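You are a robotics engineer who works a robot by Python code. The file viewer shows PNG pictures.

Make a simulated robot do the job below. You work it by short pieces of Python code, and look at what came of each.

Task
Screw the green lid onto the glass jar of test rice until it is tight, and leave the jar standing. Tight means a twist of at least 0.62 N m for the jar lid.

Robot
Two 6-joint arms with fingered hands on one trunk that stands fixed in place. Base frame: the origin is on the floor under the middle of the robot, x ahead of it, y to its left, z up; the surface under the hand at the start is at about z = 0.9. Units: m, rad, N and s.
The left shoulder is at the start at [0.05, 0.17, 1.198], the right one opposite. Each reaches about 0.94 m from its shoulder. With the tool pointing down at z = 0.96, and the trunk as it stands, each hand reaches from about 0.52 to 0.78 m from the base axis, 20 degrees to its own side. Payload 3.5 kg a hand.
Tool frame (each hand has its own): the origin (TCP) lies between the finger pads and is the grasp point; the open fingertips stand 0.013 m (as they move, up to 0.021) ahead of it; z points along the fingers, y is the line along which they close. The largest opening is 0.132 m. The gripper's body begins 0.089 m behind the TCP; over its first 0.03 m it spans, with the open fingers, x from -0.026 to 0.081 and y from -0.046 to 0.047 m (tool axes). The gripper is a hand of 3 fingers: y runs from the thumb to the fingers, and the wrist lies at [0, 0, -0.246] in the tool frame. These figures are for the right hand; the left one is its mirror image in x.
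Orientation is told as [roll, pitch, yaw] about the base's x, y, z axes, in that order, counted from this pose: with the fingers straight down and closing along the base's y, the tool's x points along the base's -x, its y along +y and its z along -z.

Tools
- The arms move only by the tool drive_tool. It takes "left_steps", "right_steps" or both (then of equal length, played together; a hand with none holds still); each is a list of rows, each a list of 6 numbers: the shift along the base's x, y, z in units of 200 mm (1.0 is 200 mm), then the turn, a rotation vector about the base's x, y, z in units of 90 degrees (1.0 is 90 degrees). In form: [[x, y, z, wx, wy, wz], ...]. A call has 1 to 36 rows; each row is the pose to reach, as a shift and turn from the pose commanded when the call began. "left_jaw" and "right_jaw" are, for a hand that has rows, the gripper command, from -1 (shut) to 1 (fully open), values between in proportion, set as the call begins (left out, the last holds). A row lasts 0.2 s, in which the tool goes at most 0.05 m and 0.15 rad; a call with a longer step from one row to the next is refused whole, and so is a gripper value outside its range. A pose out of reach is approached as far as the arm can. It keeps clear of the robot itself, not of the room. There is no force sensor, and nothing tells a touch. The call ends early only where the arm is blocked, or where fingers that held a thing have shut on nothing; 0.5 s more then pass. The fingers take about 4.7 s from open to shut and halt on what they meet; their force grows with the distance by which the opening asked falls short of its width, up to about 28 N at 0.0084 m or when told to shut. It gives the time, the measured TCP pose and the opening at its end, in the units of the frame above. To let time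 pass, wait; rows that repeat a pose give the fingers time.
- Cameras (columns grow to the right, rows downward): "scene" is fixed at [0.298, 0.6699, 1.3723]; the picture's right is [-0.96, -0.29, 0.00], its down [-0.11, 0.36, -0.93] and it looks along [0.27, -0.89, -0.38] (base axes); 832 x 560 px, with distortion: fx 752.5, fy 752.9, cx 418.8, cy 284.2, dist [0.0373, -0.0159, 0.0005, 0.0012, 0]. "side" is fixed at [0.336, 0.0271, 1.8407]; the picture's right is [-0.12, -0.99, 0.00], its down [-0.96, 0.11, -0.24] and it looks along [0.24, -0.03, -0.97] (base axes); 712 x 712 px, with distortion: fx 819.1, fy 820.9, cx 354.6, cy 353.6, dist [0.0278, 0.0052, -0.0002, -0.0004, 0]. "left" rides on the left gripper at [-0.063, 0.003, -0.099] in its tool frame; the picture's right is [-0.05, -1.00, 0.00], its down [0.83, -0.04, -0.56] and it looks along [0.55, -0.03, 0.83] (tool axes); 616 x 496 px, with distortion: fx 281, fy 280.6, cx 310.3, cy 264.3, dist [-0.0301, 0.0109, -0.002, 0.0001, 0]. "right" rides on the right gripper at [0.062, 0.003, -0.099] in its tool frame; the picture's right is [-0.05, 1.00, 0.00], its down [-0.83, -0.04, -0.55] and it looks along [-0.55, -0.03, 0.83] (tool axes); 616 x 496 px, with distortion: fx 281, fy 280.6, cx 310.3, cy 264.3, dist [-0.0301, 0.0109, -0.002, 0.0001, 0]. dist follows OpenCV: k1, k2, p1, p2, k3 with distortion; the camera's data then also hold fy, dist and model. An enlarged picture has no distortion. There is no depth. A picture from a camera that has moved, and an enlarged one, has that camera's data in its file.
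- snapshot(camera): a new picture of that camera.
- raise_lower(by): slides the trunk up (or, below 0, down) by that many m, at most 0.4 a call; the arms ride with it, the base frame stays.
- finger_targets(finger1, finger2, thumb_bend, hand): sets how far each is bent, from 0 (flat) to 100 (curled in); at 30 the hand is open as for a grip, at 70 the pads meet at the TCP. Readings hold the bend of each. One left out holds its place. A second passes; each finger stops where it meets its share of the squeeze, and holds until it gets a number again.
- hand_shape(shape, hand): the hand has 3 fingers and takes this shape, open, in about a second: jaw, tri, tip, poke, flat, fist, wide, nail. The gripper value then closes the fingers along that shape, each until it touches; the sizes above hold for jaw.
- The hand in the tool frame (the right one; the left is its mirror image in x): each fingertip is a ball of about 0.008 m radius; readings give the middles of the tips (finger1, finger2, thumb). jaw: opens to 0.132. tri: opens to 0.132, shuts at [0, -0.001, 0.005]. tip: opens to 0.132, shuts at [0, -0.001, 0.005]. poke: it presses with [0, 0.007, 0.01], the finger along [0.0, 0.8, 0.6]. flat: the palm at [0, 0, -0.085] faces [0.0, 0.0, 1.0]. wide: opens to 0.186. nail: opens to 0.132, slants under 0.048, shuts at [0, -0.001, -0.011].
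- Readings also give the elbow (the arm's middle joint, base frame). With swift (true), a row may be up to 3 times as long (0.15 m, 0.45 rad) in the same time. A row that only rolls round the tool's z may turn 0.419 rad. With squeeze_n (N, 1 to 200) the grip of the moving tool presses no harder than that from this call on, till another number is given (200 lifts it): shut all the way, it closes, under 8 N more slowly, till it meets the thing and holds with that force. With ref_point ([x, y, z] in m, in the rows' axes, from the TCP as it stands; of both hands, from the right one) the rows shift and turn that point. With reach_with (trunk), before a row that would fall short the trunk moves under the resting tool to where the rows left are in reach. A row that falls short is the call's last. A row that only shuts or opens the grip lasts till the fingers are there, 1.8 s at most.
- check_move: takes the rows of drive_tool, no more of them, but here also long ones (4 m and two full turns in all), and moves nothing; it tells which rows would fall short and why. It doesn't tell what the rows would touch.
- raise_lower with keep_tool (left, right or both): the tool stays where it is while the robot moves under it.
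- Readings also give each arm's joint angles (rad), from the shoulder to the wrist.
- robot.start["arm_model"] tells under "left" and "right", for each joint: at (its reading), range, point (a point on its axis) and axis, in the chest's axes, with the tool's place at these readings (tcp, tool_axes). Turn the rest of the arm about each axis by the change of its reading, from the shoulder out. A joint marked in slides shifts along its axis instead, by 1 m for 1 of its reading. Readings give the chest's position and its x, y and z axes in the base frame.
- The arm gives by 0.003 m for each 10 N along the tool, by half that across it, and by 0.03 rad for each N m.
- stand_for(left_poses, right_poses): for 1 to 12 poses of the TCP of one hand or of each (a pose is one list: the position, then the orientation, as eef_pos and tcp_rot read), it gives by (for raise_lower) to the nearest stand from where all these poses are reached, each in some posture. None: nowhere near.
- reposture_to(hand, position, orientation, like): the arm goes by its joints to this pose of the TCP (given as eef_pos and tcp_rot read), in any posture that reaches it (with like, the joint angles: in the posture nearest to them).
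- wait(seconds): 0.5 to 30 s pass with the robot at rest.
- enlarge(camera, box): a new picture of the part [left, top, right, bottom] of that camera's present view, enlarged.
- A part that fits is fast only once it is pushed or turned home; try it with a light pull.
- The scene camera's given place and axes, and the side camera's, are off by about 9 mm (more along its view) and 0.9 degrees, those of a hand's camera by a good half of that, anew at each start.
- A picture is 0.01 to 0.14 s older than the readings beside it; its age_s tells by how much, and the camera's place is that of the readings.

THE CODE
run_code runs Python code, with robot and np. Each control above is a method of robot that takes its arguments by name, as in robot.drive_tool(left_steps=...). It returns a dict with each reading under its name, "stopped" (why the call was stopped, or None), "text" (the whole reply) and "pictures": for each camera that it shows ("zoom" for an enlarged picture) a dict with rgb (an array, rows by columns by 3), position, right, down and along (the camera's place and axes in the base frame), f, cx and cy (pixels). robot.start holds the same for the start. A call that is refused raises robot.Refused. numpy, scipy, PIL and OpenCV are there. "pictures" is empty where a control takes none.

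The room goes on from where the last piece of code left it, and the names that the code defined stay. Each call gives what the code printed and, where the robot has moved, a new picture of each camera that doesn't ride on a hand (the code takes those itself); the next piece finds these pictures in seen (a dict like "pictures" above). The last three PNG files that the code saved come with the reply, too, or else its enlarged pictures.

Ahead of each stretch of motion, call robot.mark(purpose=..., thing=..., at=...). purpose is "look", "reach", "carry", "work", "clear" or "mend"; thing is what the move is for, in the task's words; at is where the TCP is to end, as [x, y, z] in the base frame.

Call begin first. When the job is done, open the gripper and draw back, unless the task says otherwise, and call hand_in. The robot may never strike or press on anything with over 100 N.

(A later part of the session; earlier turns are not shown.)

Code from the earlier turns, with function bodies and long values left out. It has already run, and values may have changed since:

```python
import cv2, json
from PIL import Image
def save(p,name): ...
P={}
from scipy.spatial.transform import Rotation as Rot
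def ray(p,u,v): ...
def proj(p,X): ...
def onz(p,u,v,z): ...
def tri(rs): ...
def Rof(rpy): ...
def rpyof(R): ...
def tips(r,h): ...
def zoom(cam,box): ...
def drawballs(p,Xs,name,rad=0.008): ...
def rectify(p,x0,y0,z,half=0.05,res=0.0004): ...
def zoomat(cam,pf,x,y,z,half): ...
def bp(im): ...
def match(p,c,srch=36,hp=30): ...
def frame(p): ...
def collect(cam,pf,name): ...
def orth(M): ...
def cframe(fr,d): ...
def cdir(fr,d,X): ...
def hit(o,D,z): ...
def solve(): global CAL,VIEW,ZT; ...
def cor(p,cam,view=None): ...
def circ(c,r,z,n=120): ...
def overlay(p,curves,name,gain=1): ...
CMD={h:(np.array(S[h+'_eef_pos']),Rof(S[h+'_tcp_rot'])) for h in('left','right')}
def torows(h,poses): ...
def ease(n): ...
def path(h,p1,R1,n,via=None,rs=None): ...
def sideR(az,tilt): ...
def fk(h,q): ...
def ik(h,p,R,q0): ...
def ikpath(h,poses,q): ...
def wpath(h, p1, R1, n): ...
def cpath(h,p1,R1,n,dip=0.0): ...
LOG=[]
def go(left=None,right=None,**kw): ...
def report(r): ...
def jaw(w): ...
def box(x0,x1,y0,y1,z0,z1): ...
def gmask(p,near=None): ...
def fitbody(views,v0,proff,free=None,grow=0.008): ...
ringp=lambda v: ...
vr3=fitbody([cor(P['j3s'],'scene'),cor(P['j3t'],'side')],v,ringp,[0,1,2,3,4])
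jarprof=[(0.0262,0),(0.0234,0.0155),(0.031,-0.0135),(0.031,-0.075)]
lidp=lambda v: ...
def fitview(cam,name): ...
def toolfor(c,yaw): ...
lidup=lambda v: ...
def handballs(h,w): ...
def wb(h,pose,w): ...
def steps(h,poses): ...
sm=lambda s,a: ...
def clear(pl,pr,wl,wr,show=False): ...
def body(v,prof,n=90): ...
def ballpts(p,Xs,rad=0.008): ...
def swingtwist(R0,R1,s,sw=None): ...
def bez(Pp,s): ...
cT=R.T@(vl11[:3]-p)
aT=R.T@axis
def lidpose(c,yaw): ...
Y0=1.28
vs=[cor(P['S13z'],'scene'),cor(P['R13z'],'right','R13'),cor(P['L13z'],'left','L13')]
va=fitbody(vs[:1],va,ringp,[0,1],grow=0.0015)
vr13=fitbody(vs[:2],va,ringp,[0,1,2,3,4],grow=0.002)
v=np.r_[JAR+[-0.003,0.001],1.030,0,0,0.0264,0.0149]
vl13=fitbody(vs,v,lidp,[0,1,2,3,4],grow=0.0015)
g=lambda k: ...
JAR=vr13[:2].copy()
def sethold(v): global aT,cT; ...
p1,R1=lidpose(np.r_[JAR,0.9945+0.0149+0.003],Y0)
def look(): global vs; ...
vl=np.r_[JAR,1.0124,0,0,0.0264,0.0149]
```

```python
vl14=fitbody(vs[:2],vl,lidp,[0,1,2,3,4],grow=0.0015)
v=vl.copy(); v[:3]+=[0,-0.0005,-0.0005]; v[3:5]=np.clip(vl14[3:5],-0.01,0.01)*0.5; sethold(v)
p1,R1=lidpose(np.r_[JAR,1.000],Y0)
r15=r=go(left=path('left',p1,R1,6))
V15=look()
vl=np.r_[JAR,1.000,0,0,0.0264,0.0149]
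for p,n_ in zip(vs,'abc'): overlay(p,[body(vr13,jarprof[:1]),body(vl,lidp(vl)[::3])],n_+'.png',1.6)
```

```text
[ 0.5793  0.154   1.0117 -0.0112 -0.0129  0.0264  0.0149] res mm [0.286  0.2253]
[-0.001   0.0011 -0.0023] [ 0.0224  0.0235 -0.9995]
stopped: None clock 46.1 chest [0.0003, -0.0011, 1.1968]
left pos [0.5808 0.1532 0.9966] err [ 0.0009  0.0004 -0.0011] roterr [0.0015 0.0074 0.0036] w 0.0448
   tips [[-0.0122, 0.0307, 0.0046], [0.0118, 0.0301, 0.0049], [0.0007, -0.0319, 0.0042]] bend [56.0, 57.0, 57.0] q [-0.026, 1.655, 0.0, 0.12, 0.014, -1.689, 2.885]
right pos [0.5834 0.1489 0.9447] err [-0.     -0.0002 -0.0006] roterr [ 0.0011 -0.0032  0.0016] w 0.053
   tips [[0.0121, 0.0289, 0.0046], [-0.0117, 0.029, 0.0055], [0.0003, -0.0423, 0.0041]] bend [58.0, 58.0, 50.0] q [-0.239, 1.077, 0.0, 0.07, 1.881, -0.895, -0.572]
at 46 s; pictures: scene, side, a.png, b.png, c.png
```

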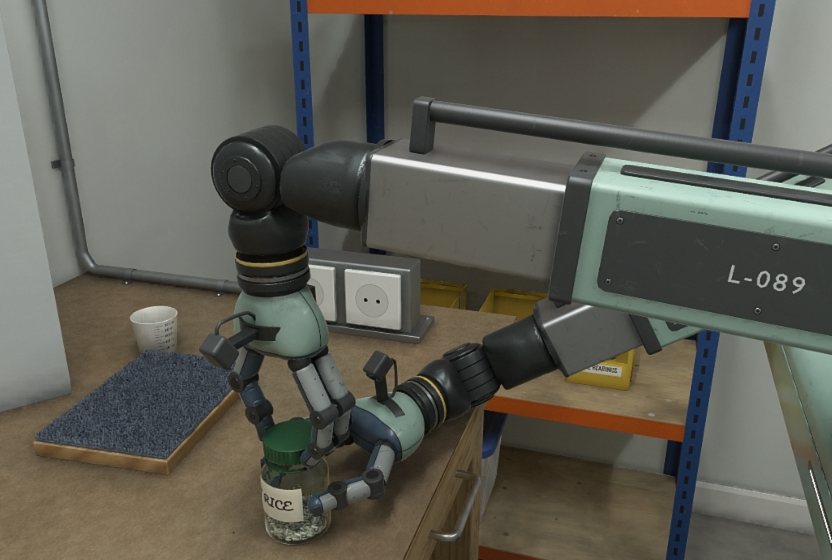

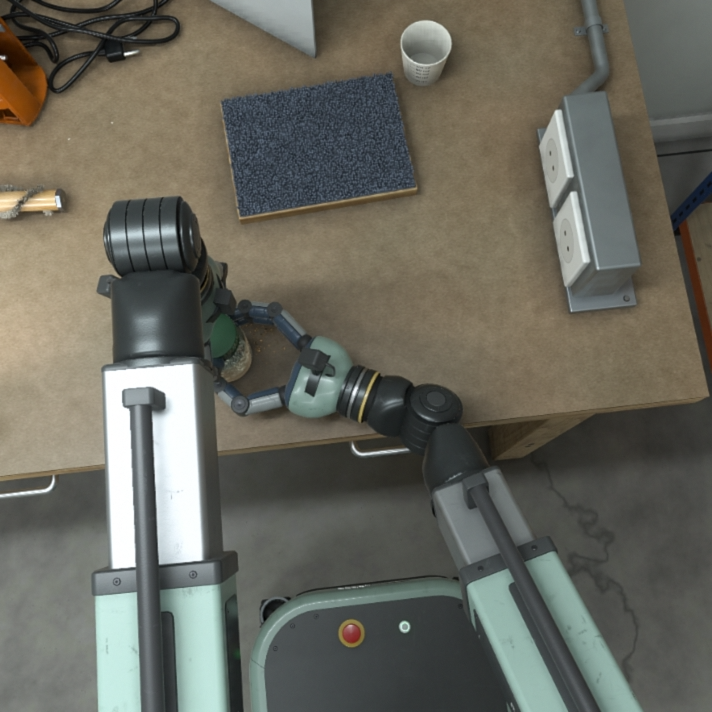

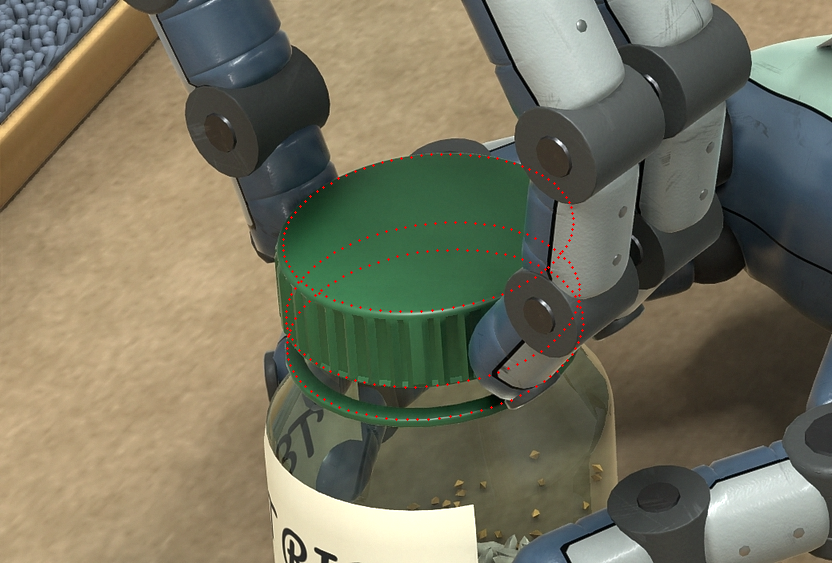

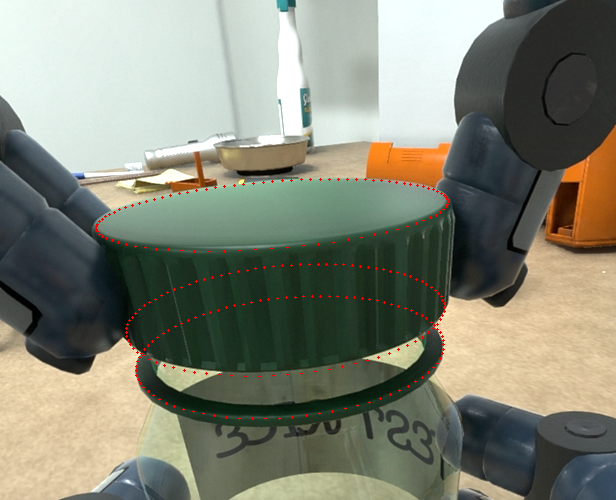

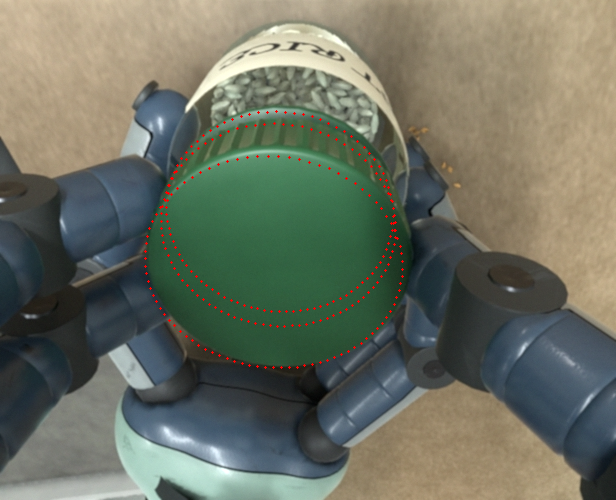

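```python
TURN=0.0; ZL=1.000
def screw(dturn,z1,n,zfirst=0.0,**kw):
    global TURN,ZL
    ps=[lidpose(np.r_[JAR,ZL+zfirst+(z1-ZL-zfirst)*k/n],Y0-TURN-dturn*k/n) for k in range(1,n+1)]
    rows=np.array(torows('left',ps))
    for k in range(n): rows[k,3:]=[0,0,-dturn*(k+1)/n/(np.pi/2)]
    r=robot.drive_tool(left_steps=rows.tolist(),**kw); CMD['left']=ps[-1]; TURN+=dturn; ZL=z1
    LOG.append(r); report(r); return r
def lidz(p):
    # height of the lid from the far edge of its top, seen by the right hand's camera
    m=gmask(p); im=p['rgb'].astype(float); g=(im[...,1]-im[...,0])/(im[...,1]+im[...,0]+8); out=[]
    for u in (230,260,290,320,350):
        col=g[150:300,u]; k=np.nonzero(np.convolve(col>0.05,np.ones(8),'valid')==8)[0]
        if len(k)==0: out.append(np.nan); continue
        vv=150+k[0]; zs=np.arange(0.99,1.006,0.0001); e=[]
        for z in zs:
            uv=proj(p,circ(JAR,0.0256,z,720)); s=uv[np.abs(uv[:,0]-u)<2]; e.append(abs(s[:,1].min()-vv))
        out.append(zs[np.argmin(e)])
    return np.array(out)
print('before',lidz(V15[1]))
robot.mark(purpose='work',thing='green lid',at=list(map(float,lidpose(np.r_[JAR,0.996],Y0)[0])))
r16=r=screw(1.57,0.9978,11,zfirst=-0.001)
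V16=look(); print('after',lidz(vs[1]))
vl=np.r_[JAR,1.000,0,0,0.0264,0.0149]
for p,n_ in zip(vs,'abc'): overlay(p,[body(vr13,jarprof[:1]),body(vl,lidp(vl)[::3])],n_+'.png',1.6)
```

```text
before [1.0001 1.0003 1.0003 1.0001 0.9999]
stopped: None clock 48.8 chest [0.0001, -0.0011, 1.1968]
left pos [0.5786 0.1531 0.9944] err [ 0.0006 -0.0004 -0.0011] roterr [ 0.0036 -0.0004  0.0057] w 0.0444
   tips [[-0.0113, 0.0301, 0.0052], [0.0118, 0.0301, 0.0049], [0.0007, -0.0319, 0.0042]] bend [56.0, 57.0, 56.0] q [-0.047, 1.653, 0.0, 0.115, -0.033, -1.669, 1.33]
right pos [0.5833 0.1493 0.9447] err [-0.0001  0.0002 -0.0006] roterr [-0.0009 -0.0028 -0.0014] w 0.0533
   tips [[0.0121, 0.0289, 0.0046], [-0.0117, 0.029, 0.0055], [0.0003, -0.0423, 0.0041]] bend [58.0, 58.0, 50.0] q [-0.241, 1.077, 0.0, 0.07, 1.883, -0.892, -0.574]
after [nan nan nan nan nan]
at 49 s; pictures: scene, side, a.png, b.png, c.png
```

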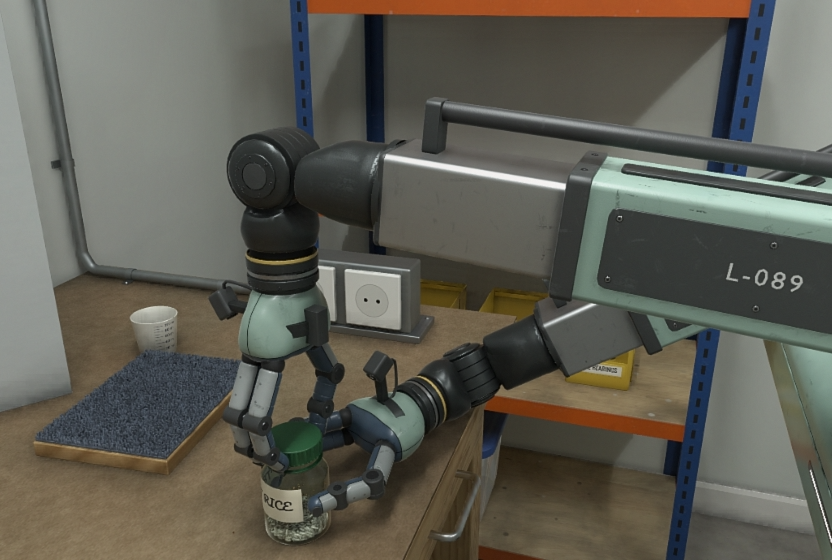

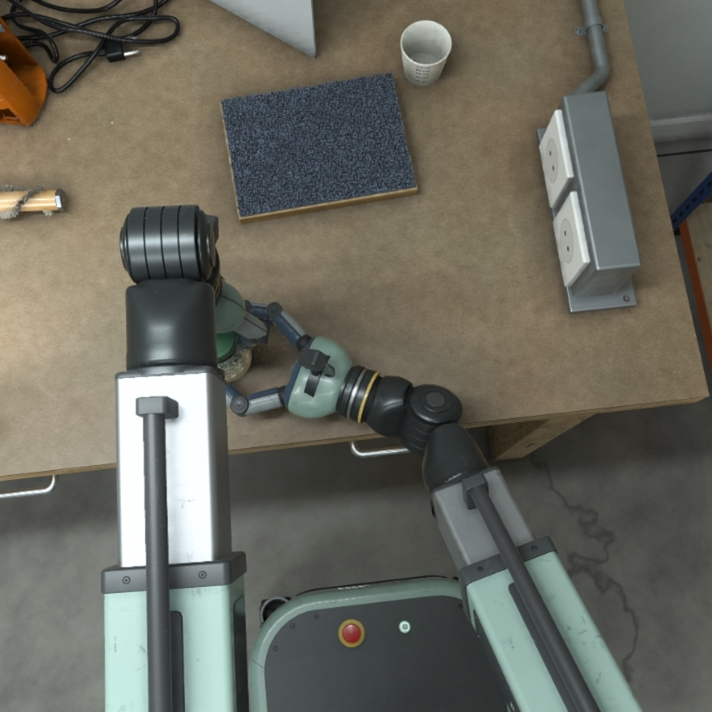

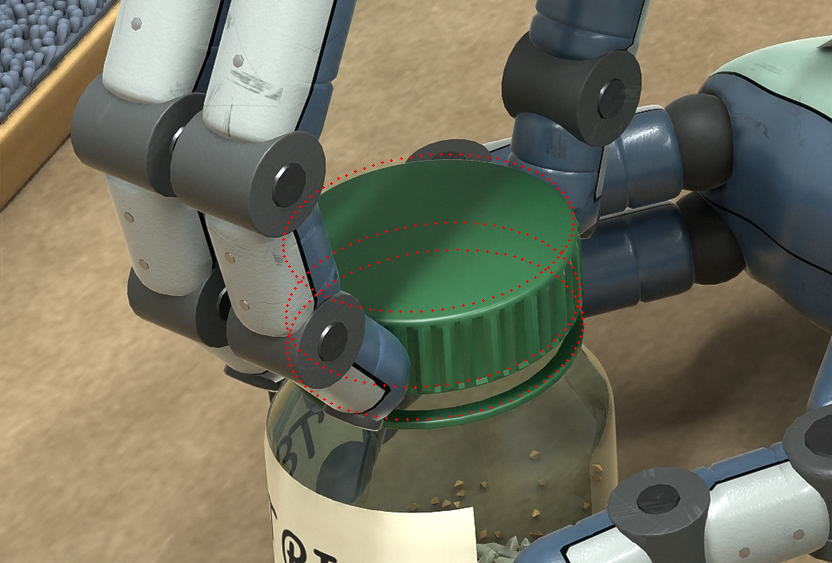

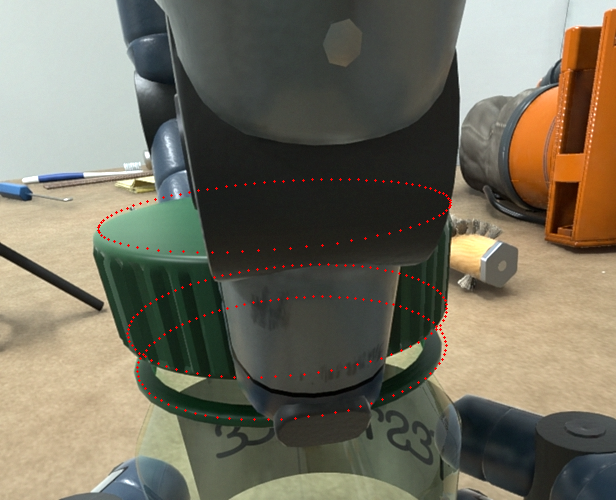

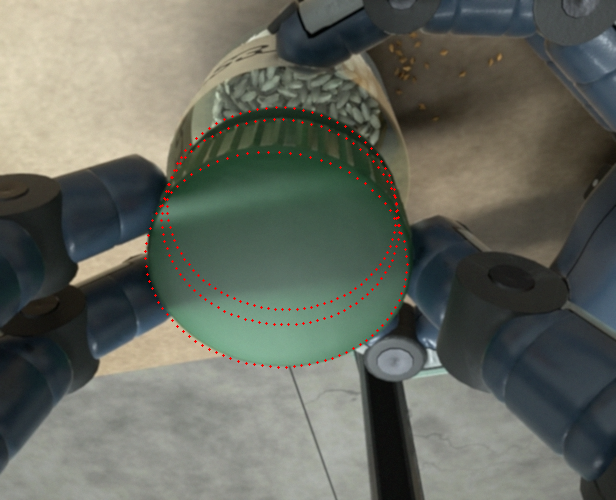

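```python
J16=zoom('scene',[240,440,360,555])
r17=r=screw(2.9,0.9964,20,squeeze_n=200)
V17=look(); print('after',lidz(vs[1])); J17=zoom('scene',[240,440,360,555])
vl=np.r_[JAR,0.997,0,0,0.0264,0.0149]
for p,n_ in zip(vs,'abc'): overlay(p,[body(vr13,jarprof[:1]),body(vl,lidp(vl)[::3])],n_+'.png',1.6)
```

```text
stopped: None clock 53.3 chest [0.0001, -0.001, 1.1968]
left pos [0.581  0.1543 0.9928] err [ 0.0006 -0.0008 -0.0013] roterr [-0.0055  0.0006  0.0154] w 0.0437
   tips [[-0.0113, 0.0301, 0.0052], [0.0116, 0.0285, 0.0048], [-0.0006, -0.0293, 0.0041]] bend [57.0, 57.0, 57.0] q [-0.016, 1.649, 0.0, 0.108, 0.031, -1.628, -1.588]
right pos [0.5851 0.1489 0.9448] err [ 0.0017 -0.0002 -0.0005] roterr [-0.0005  0.0002 -0.0145] w 0.0533
   tips [[0.0121, 0.0289, 0.0046], [-0.0117, 0.029, 0.0055], [0.0003, -0.0423, 0.0041]] bend [58.0, 58.0, 50.0] q [-0.244, 1.075, 0.0, 0.068, 1.895, -0.88, -0.578]
after [nan nan nan nan nan]
at 53 s; pictures: scene, side, a.png, b.png, c.png
```

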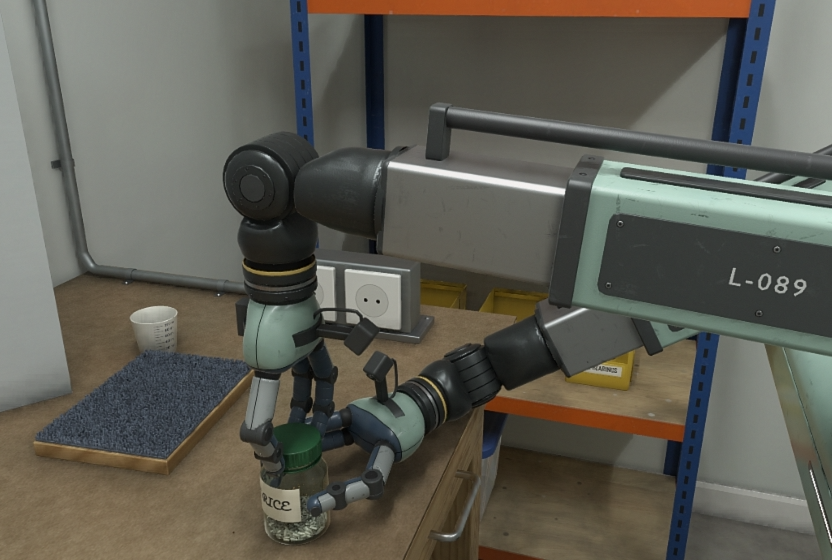

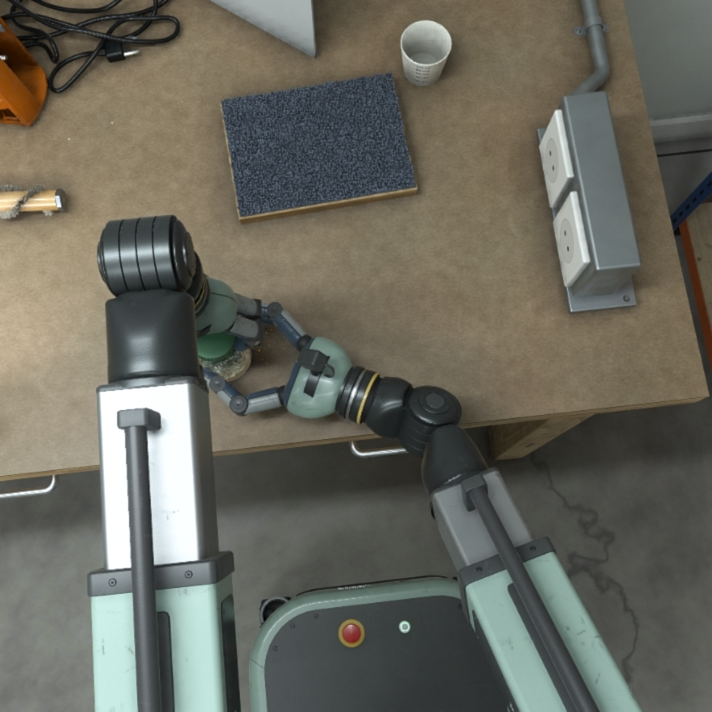

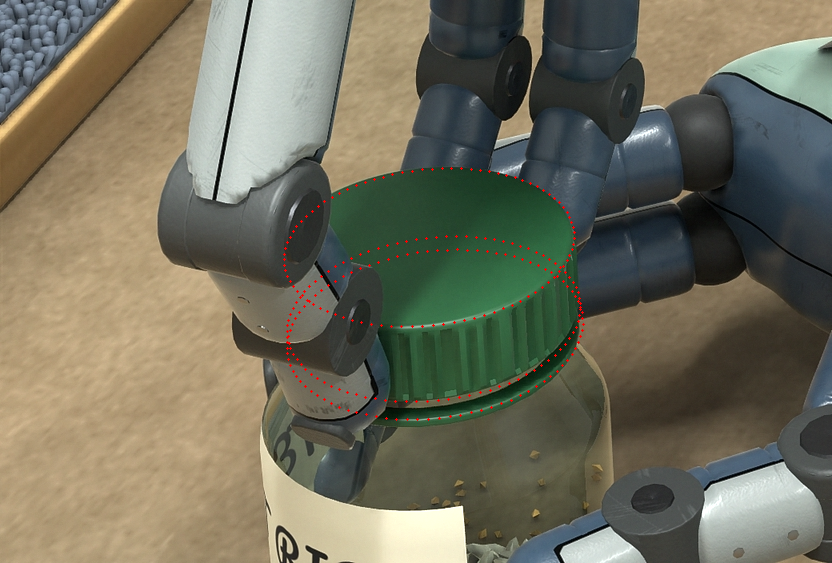

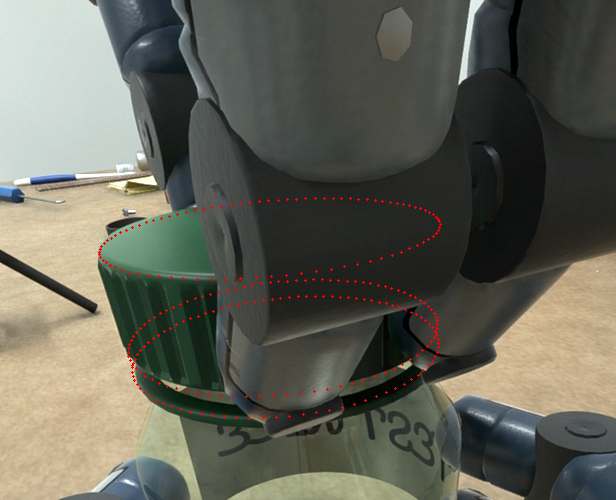

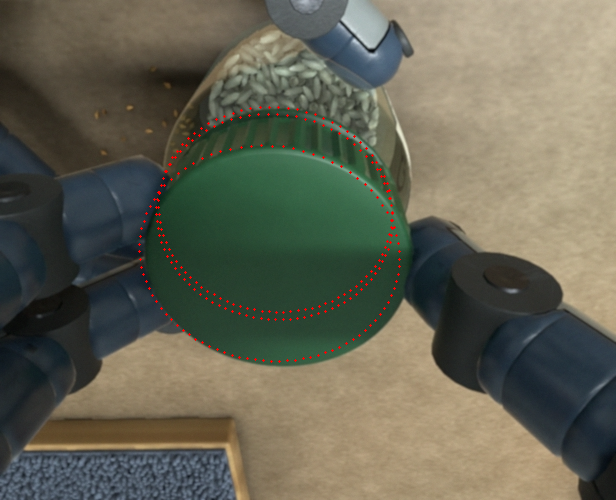

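```python
def twist(r):
    e=[Rot.from_matrix(Rof(r[h+'_tcp_rot'])@CMD[h][1].T).as_rotvec()[2] for h in('left','right')]
    t=((e[0]-0.0058)/0.03,(-0.0005-e[1])/0.03); print('turn deg %.0f twist left %.2f right %.2f'%(np.degrees(TURN),*t)); return t
r18=r=screw(0.27,0.9963,3); twist(r)
V18=look(); J18=zoom('scene',[240,440,360,555])
for p,n_ in zip(vs[::2],'ab'): overlay(p,[body(vr13,jarprof[:1]),body(vl,lidp(vl)[::3])],n_+'.png',1.6)
Image.fromarray(np.hstack([j['rgb'][:,150:650] for j in(J16,J17,J18)])).save('c.png')
```

```text
stopped: None clock 54.4 chest [0.0001, -0.001, 1.1968]
left pos [0.5806 0.1547 0.9926] err [-0.     -0.0001 -0.0014] roterr [-0.0058  0.0033  0.0294] w 0.0437
   tips [[-0.0113, 0.0301, 0.0052], [0.0116, 0.0285, 0.0048], [-0.0006, -0.0293, 0.0041]] bend [57.0, 57.0, 57.0] q [-0.012, 1.649, 0.0, 0.108, 0.035, -1.637, -1.845]
right pos [0.5852 0.1488 0.9447] err [ 0.0018 -0.0003 -0.0006] roterr [-0.0012 -0.0011 -0.0274] w 0.0549
   tips [[0.0121, 0.0276, 0.0032], [-0.0123, 0.0279, 0.0031], [0.0009, -0.0433, 0.0038]] bend [59.0, 59.0, 50.0] q [-0.25, 1.073, 0.0, 0.066, 1.909, -0.864, -0.59]
turn deg 272 twist left 0.79 right 0.90
at 54 s; pictures: scene, side, a.png, b.png, c.png
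```

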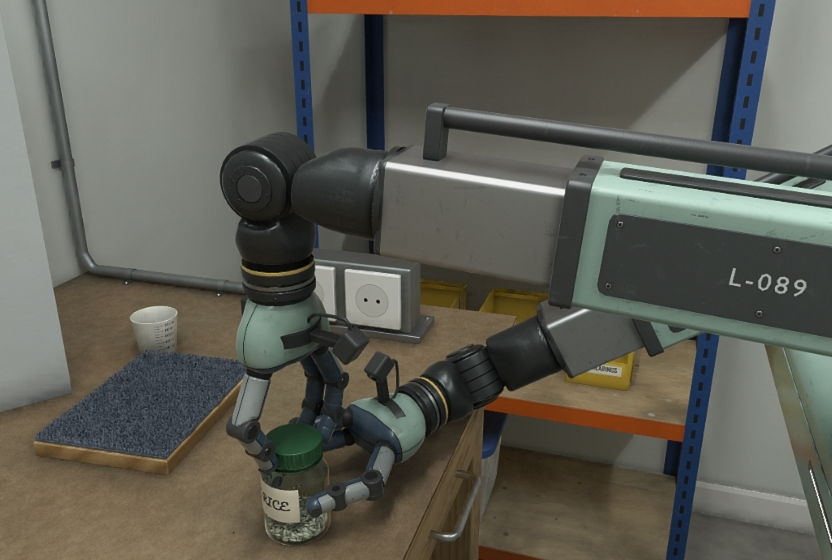

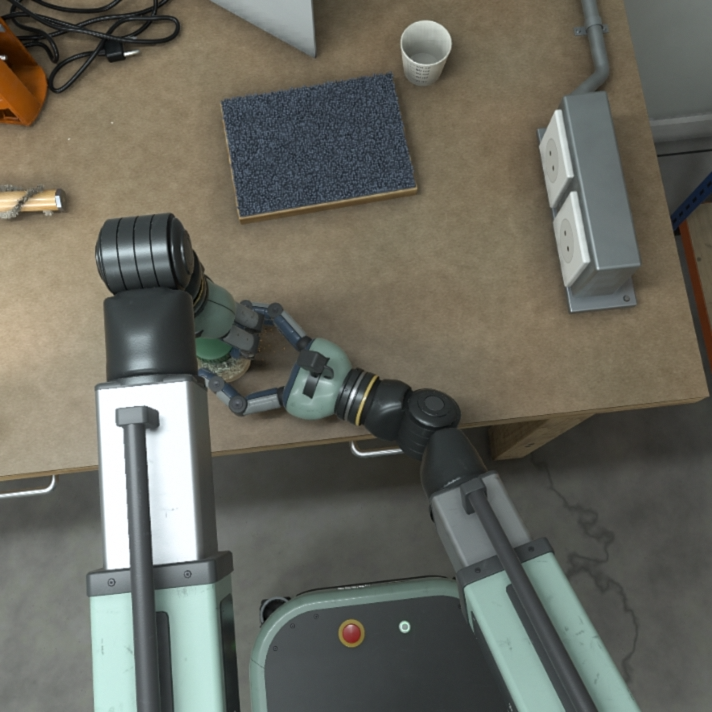

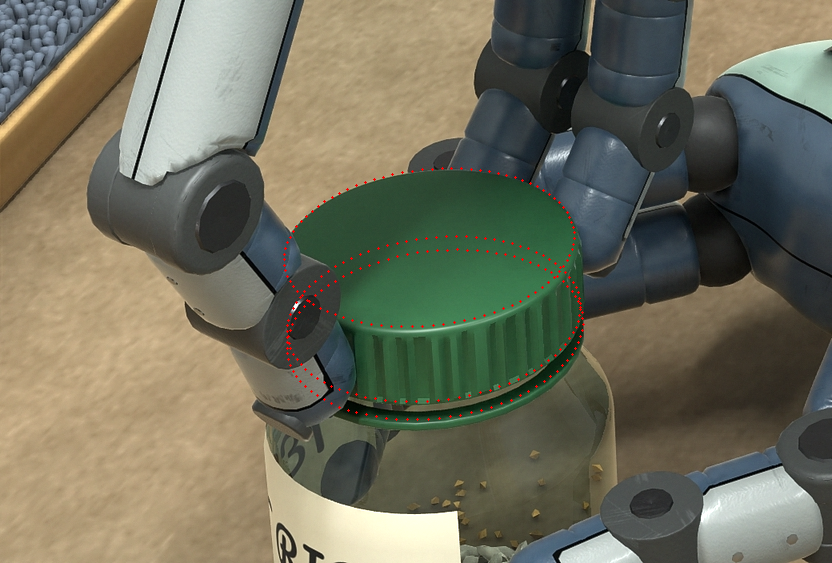

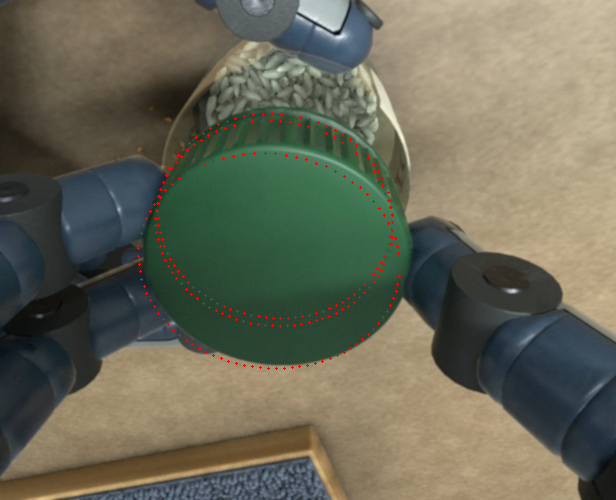

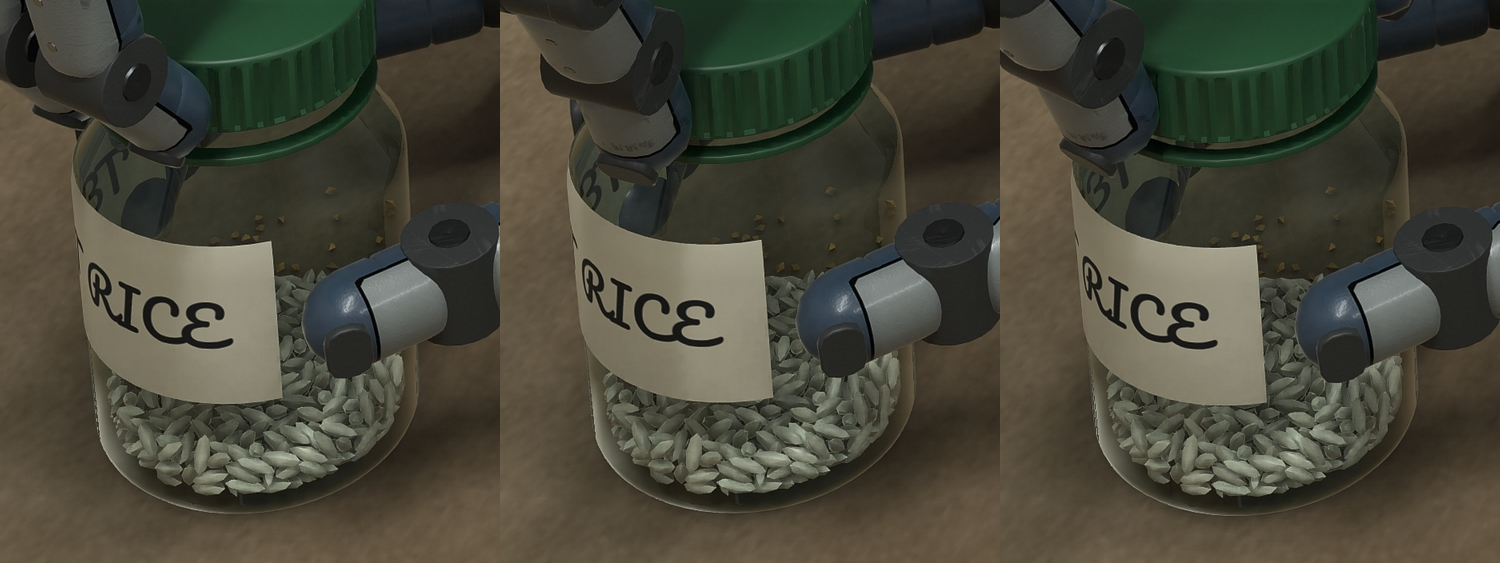

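```python
r19=r=screw(0.08,0.9963,2); twist(r)
V19=look(); J19=zoom('scene',[240,440,360,555])
save(vs[0],'a.png')
Image.fromarray(np.vstack([np.clip(V[2]['rgb'][90:230,130:430].astype(float)*2,0,255).astype('uint8').repeat(2,0).repeat(2,1) for V in(V16,V17,V18,V19)])).save('b.png')
Image.fromarray(np.hstack([j['rgb'][:,150:650] for j in(J17,J18,J19)])).save('c.png')
```

```text
stopped: None clock 55.3 chest [0.0002, -0.001, 1.1968]
left pos [0.5811 0.1545 0.9929] err [ 0.0004 -0.0002 -0.0011] roterr [-0.0061 -0.0004  0.0334] w 0.0438
   tips [[-0.0113, 0.0301, 0.0052], [0.0116, 0.0285, 0.0048], [-0.0006, -0.0293, 0.0041]] bend [57.0, 58.0, 57.0] q [-0.012, 1.649, 0.0, 0.11, 0.037, -1.637, -1.92]
right pos [0.5853 0.1486 0.9448] err [ 0.0019 -0.0005 -0.0005] roterr [-0.0018 -0.     -0.0285] w 0.0553
   tips [[0.0121, 0.0274, 0.0041], [-0.0112, 0.0268, 0.004], [0.0009, -0.0433, 0.0038]] bend [59.0, 59.0, 50.0] q [-0.251, 1.073, 0.0, 0.065, 1.911, -0.86, -0.59]
turn deg 276 twist left 0.92 right 0.93
at 55 s; pictures: scene, side, a.png, b.png, c.png
```

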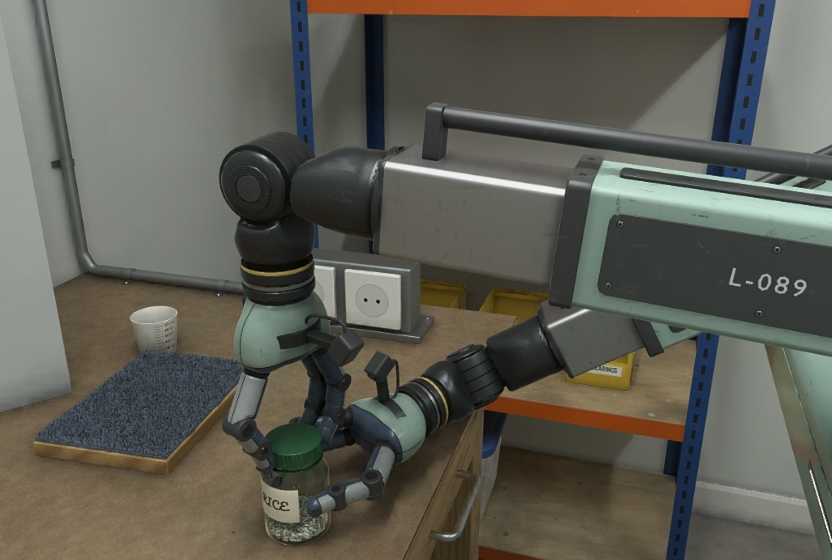

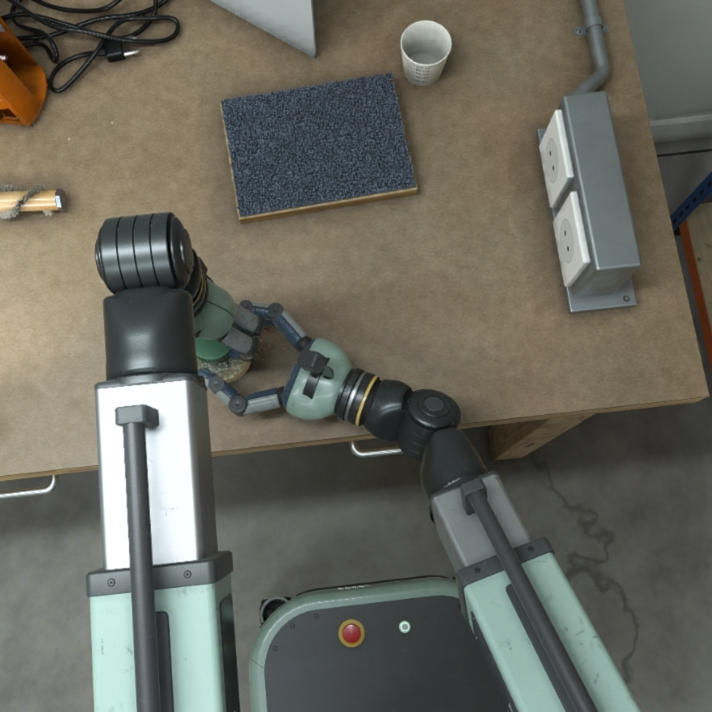

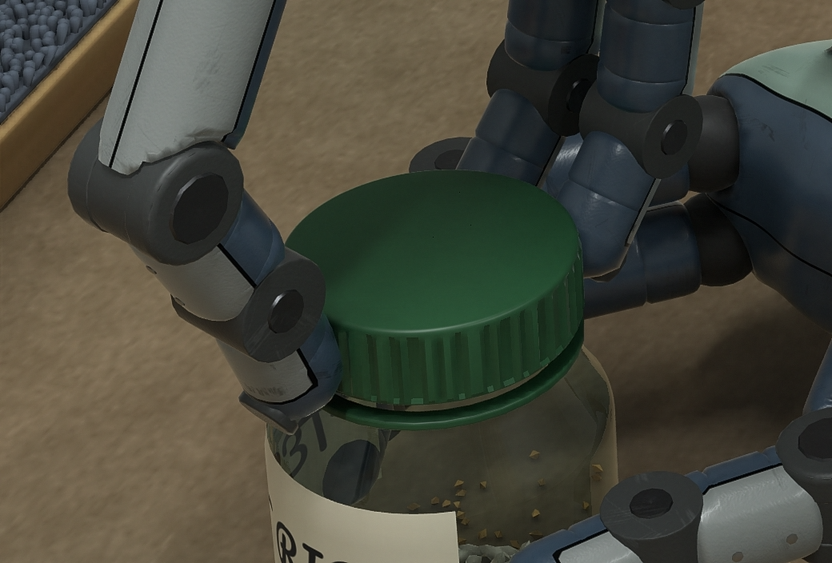

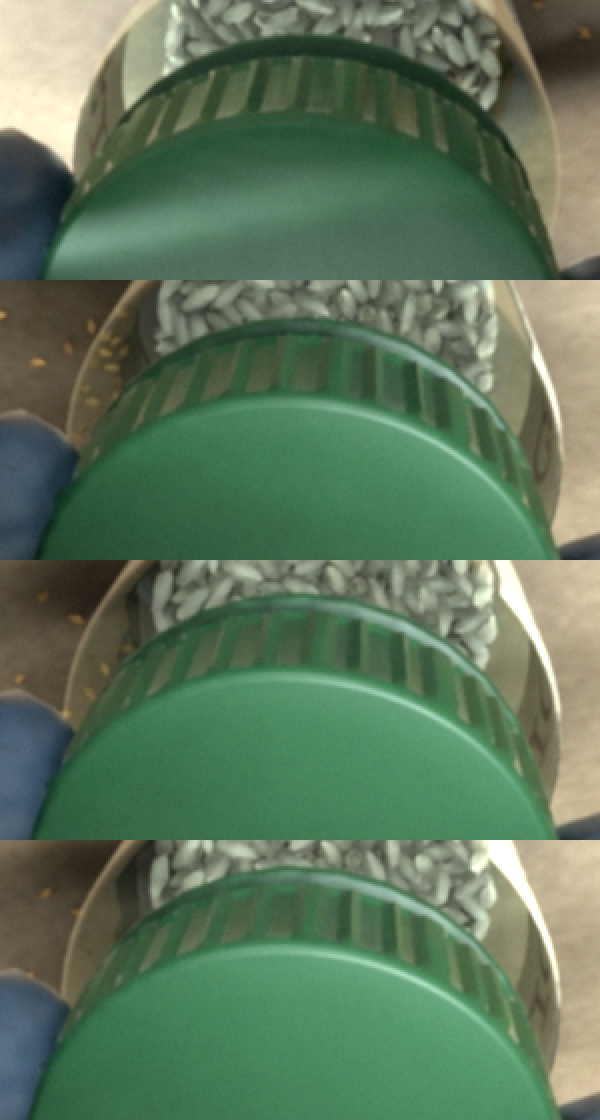

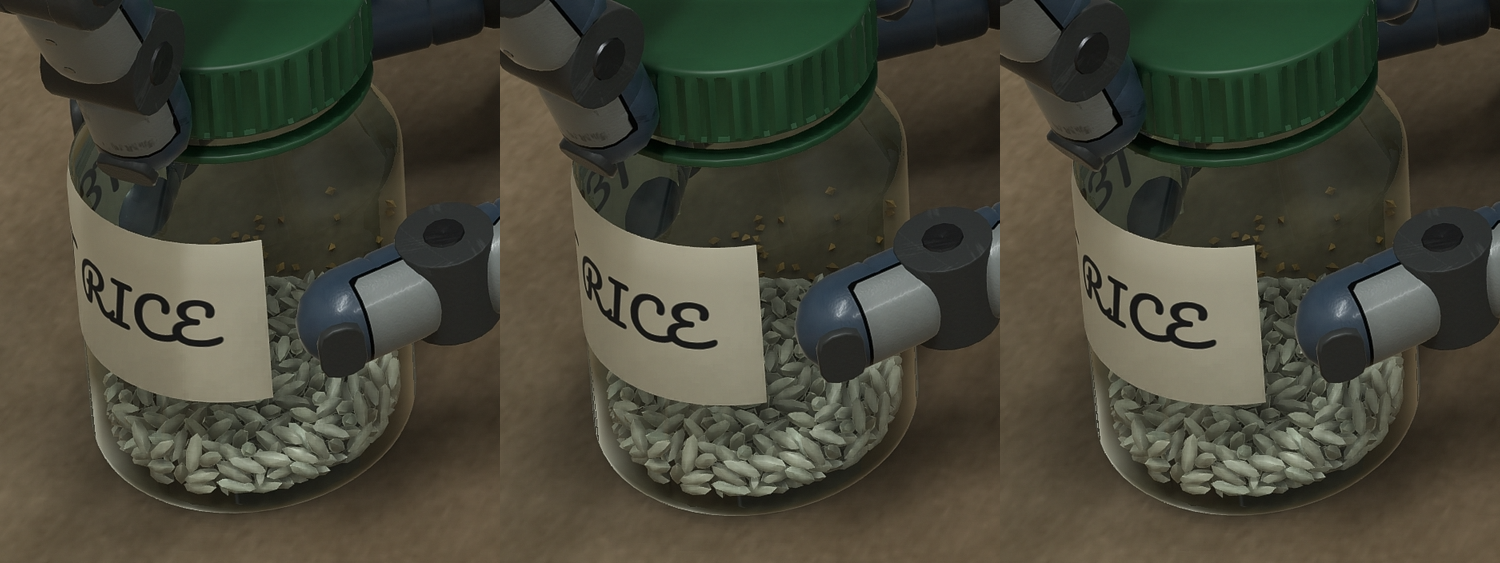

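```python
p,R=CMD['left']; pl=[(p,R)]*4+path('left',p+[0,0.01,0.11],R,7,via=p+[0,0,0.06])
c=clear(pl,[CMD['right']]*len(pl),0.070,0.055); assert c[0]>0.006
t=robot.check_move(left_steps=torows('left',pl))['text']; assert 'every row is in reach' in t,t
robot.mark(purpose='clear',thing='green lid',at=list(map(float,pl[-1][0])))
r20=r=go(left=pl,left_jaw=jaw(0.070)); twist(r)
assert not r['stopped']
p,R=CMD['right']; p1=p-R[:,2]*0.095-R[:,1]*0.004+[0,0,0.02]
pr=[(p,R)]*6+path('right',p1,R,8,via=p-R[:,2]*0.05-R[:,1]*0.004)
c=clear([CMD['left']]*len(pr),pr,0.07,0.09)
t=robot.check_move(right_steps=torows('right',pr))['text']; assert 'every row is in reach' in t and c[2]>0.002,t
robot.mark(purpose='clear',thing='glass jar',at=list(map(float,p1)))
r21=r=go(right=pr,right_jaw=jaw(0.11))
F=[cor(zoom('scene',[220,410,370,560]),'scene'),cor(zoom('right',[170,40,430,300]),'right','R13')]
vj=np.r_[JAR,0.9789,0,0]
overlay(F[0],[body(vj,[jarprof[0],jarprof[3]]),circ(JAR,0.0254,0.9967)],'a.png',1.4);save(F[1],'b.png')
```

```text
hands Ljar Rjar tripod socket tableL tableR [ 0.0185  0.0008 -0.012   0.2098  0.1475  0.0736  0.0045]
stopped: None clock 58.8 chest [0.0002, -0.001, 1.1968]
left pos [0.5816 0.1647 1.1021] err [ 0.0009  0.     -0.0019] roterr [-0.0051 -0.0029  0.0045] w 0.0702
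   tips [[-0.0118, 0.0431, 0.0049], [0.012, 0.043, 0.0049], [-0.0003, -0.0441, 0.0041]] bend [49.0, 49.0, 49.0] q [0.007, 1.85, 0.0, 0.129, 0.037, -1.834, -1.96]
right pos [0.5844 0.1495 0.9437] err [ 0.001   0.0004 -0.0016] roterr [-0.0006 -0.0022 -0.0014] w 0.0541
   tips [[0.0114, 0.0278, 0.0046], [-0.0118, 0.0278, 0.0054], [0.0009, -0.0433, 0.0038]] bend [58.0, 58.0, 50.0] q [-0.241, 1.077, 0.0, 0.07, 1.881, -0.894, -0.572]
turn deg 276 twist left -0.04 right 0.03
hands Ljar Rjar tripod socket tableL tableR [0.0763 0.0913 0.0042 0.2098 0.1187 0.1836 0.0045]
stopped: None clock 63.7 chest [0.0002, -0.0011, 1.1968]
left pos [0.5826 0.1635 1.1021] err [ 0.0019 -0.0012 -0.0019] roterr [-0.0051 -0.0029  0.0045] w 0.0702
   tips [[-0.0118, 0.0431, 0.0049], [0.012, 0.043, 0.0049], [-0.0003, -0.0441, 0.0041]] bend [49.0, 49.0, 49.0] q [0.005, 1.85, 0.0, 0.129, 0.037, -1.834, -1.96]
right pos [0.5369 0.0684 0.9734] err [ 0.0014  0.0009 -0.0002] roterr [-0.0006 -0.0022 -0.0014] w 0.1107
   tips [[0.0119, 0.0634, 0.0047], [-0.0124, 0.0627, 0.0059], [-0.0004, -0.0638, 0.0034]] bend [37.0, 37.0, 37.0] q [-0.058, 1.07, 0.0, 0.003, 1.77, -1.051, -0.531]
at 64 s; pictures: scene, side, a.png, b.png
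```

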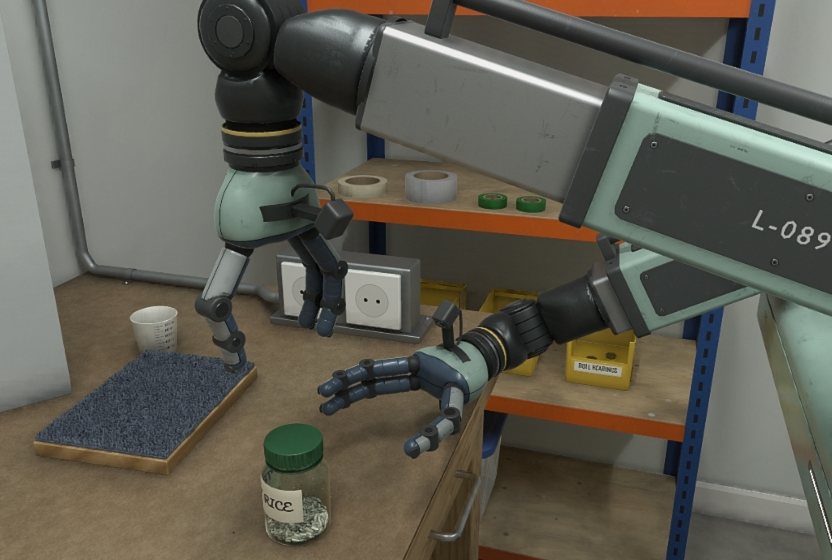

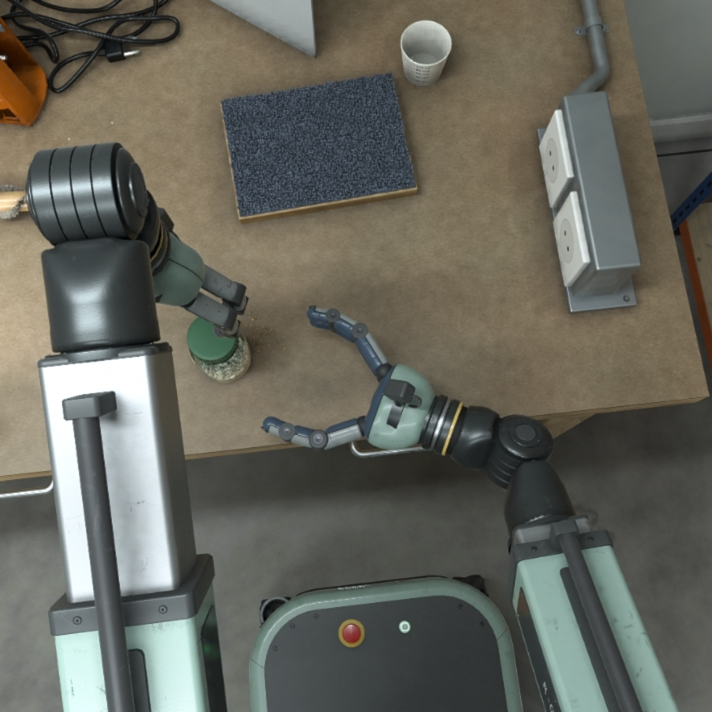

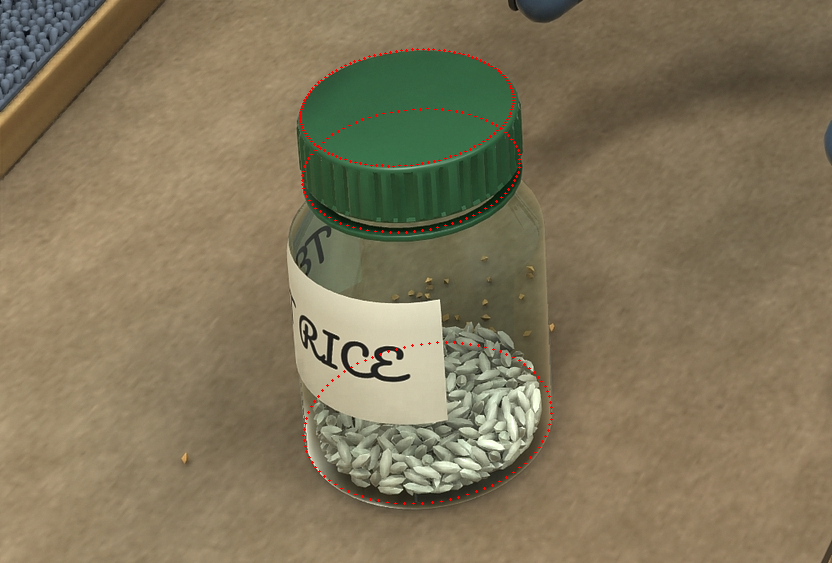

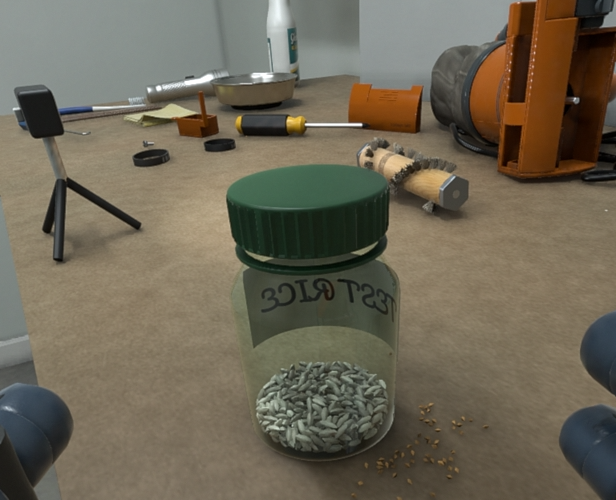

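Request:
hand_in()

```text
Handed in.
```

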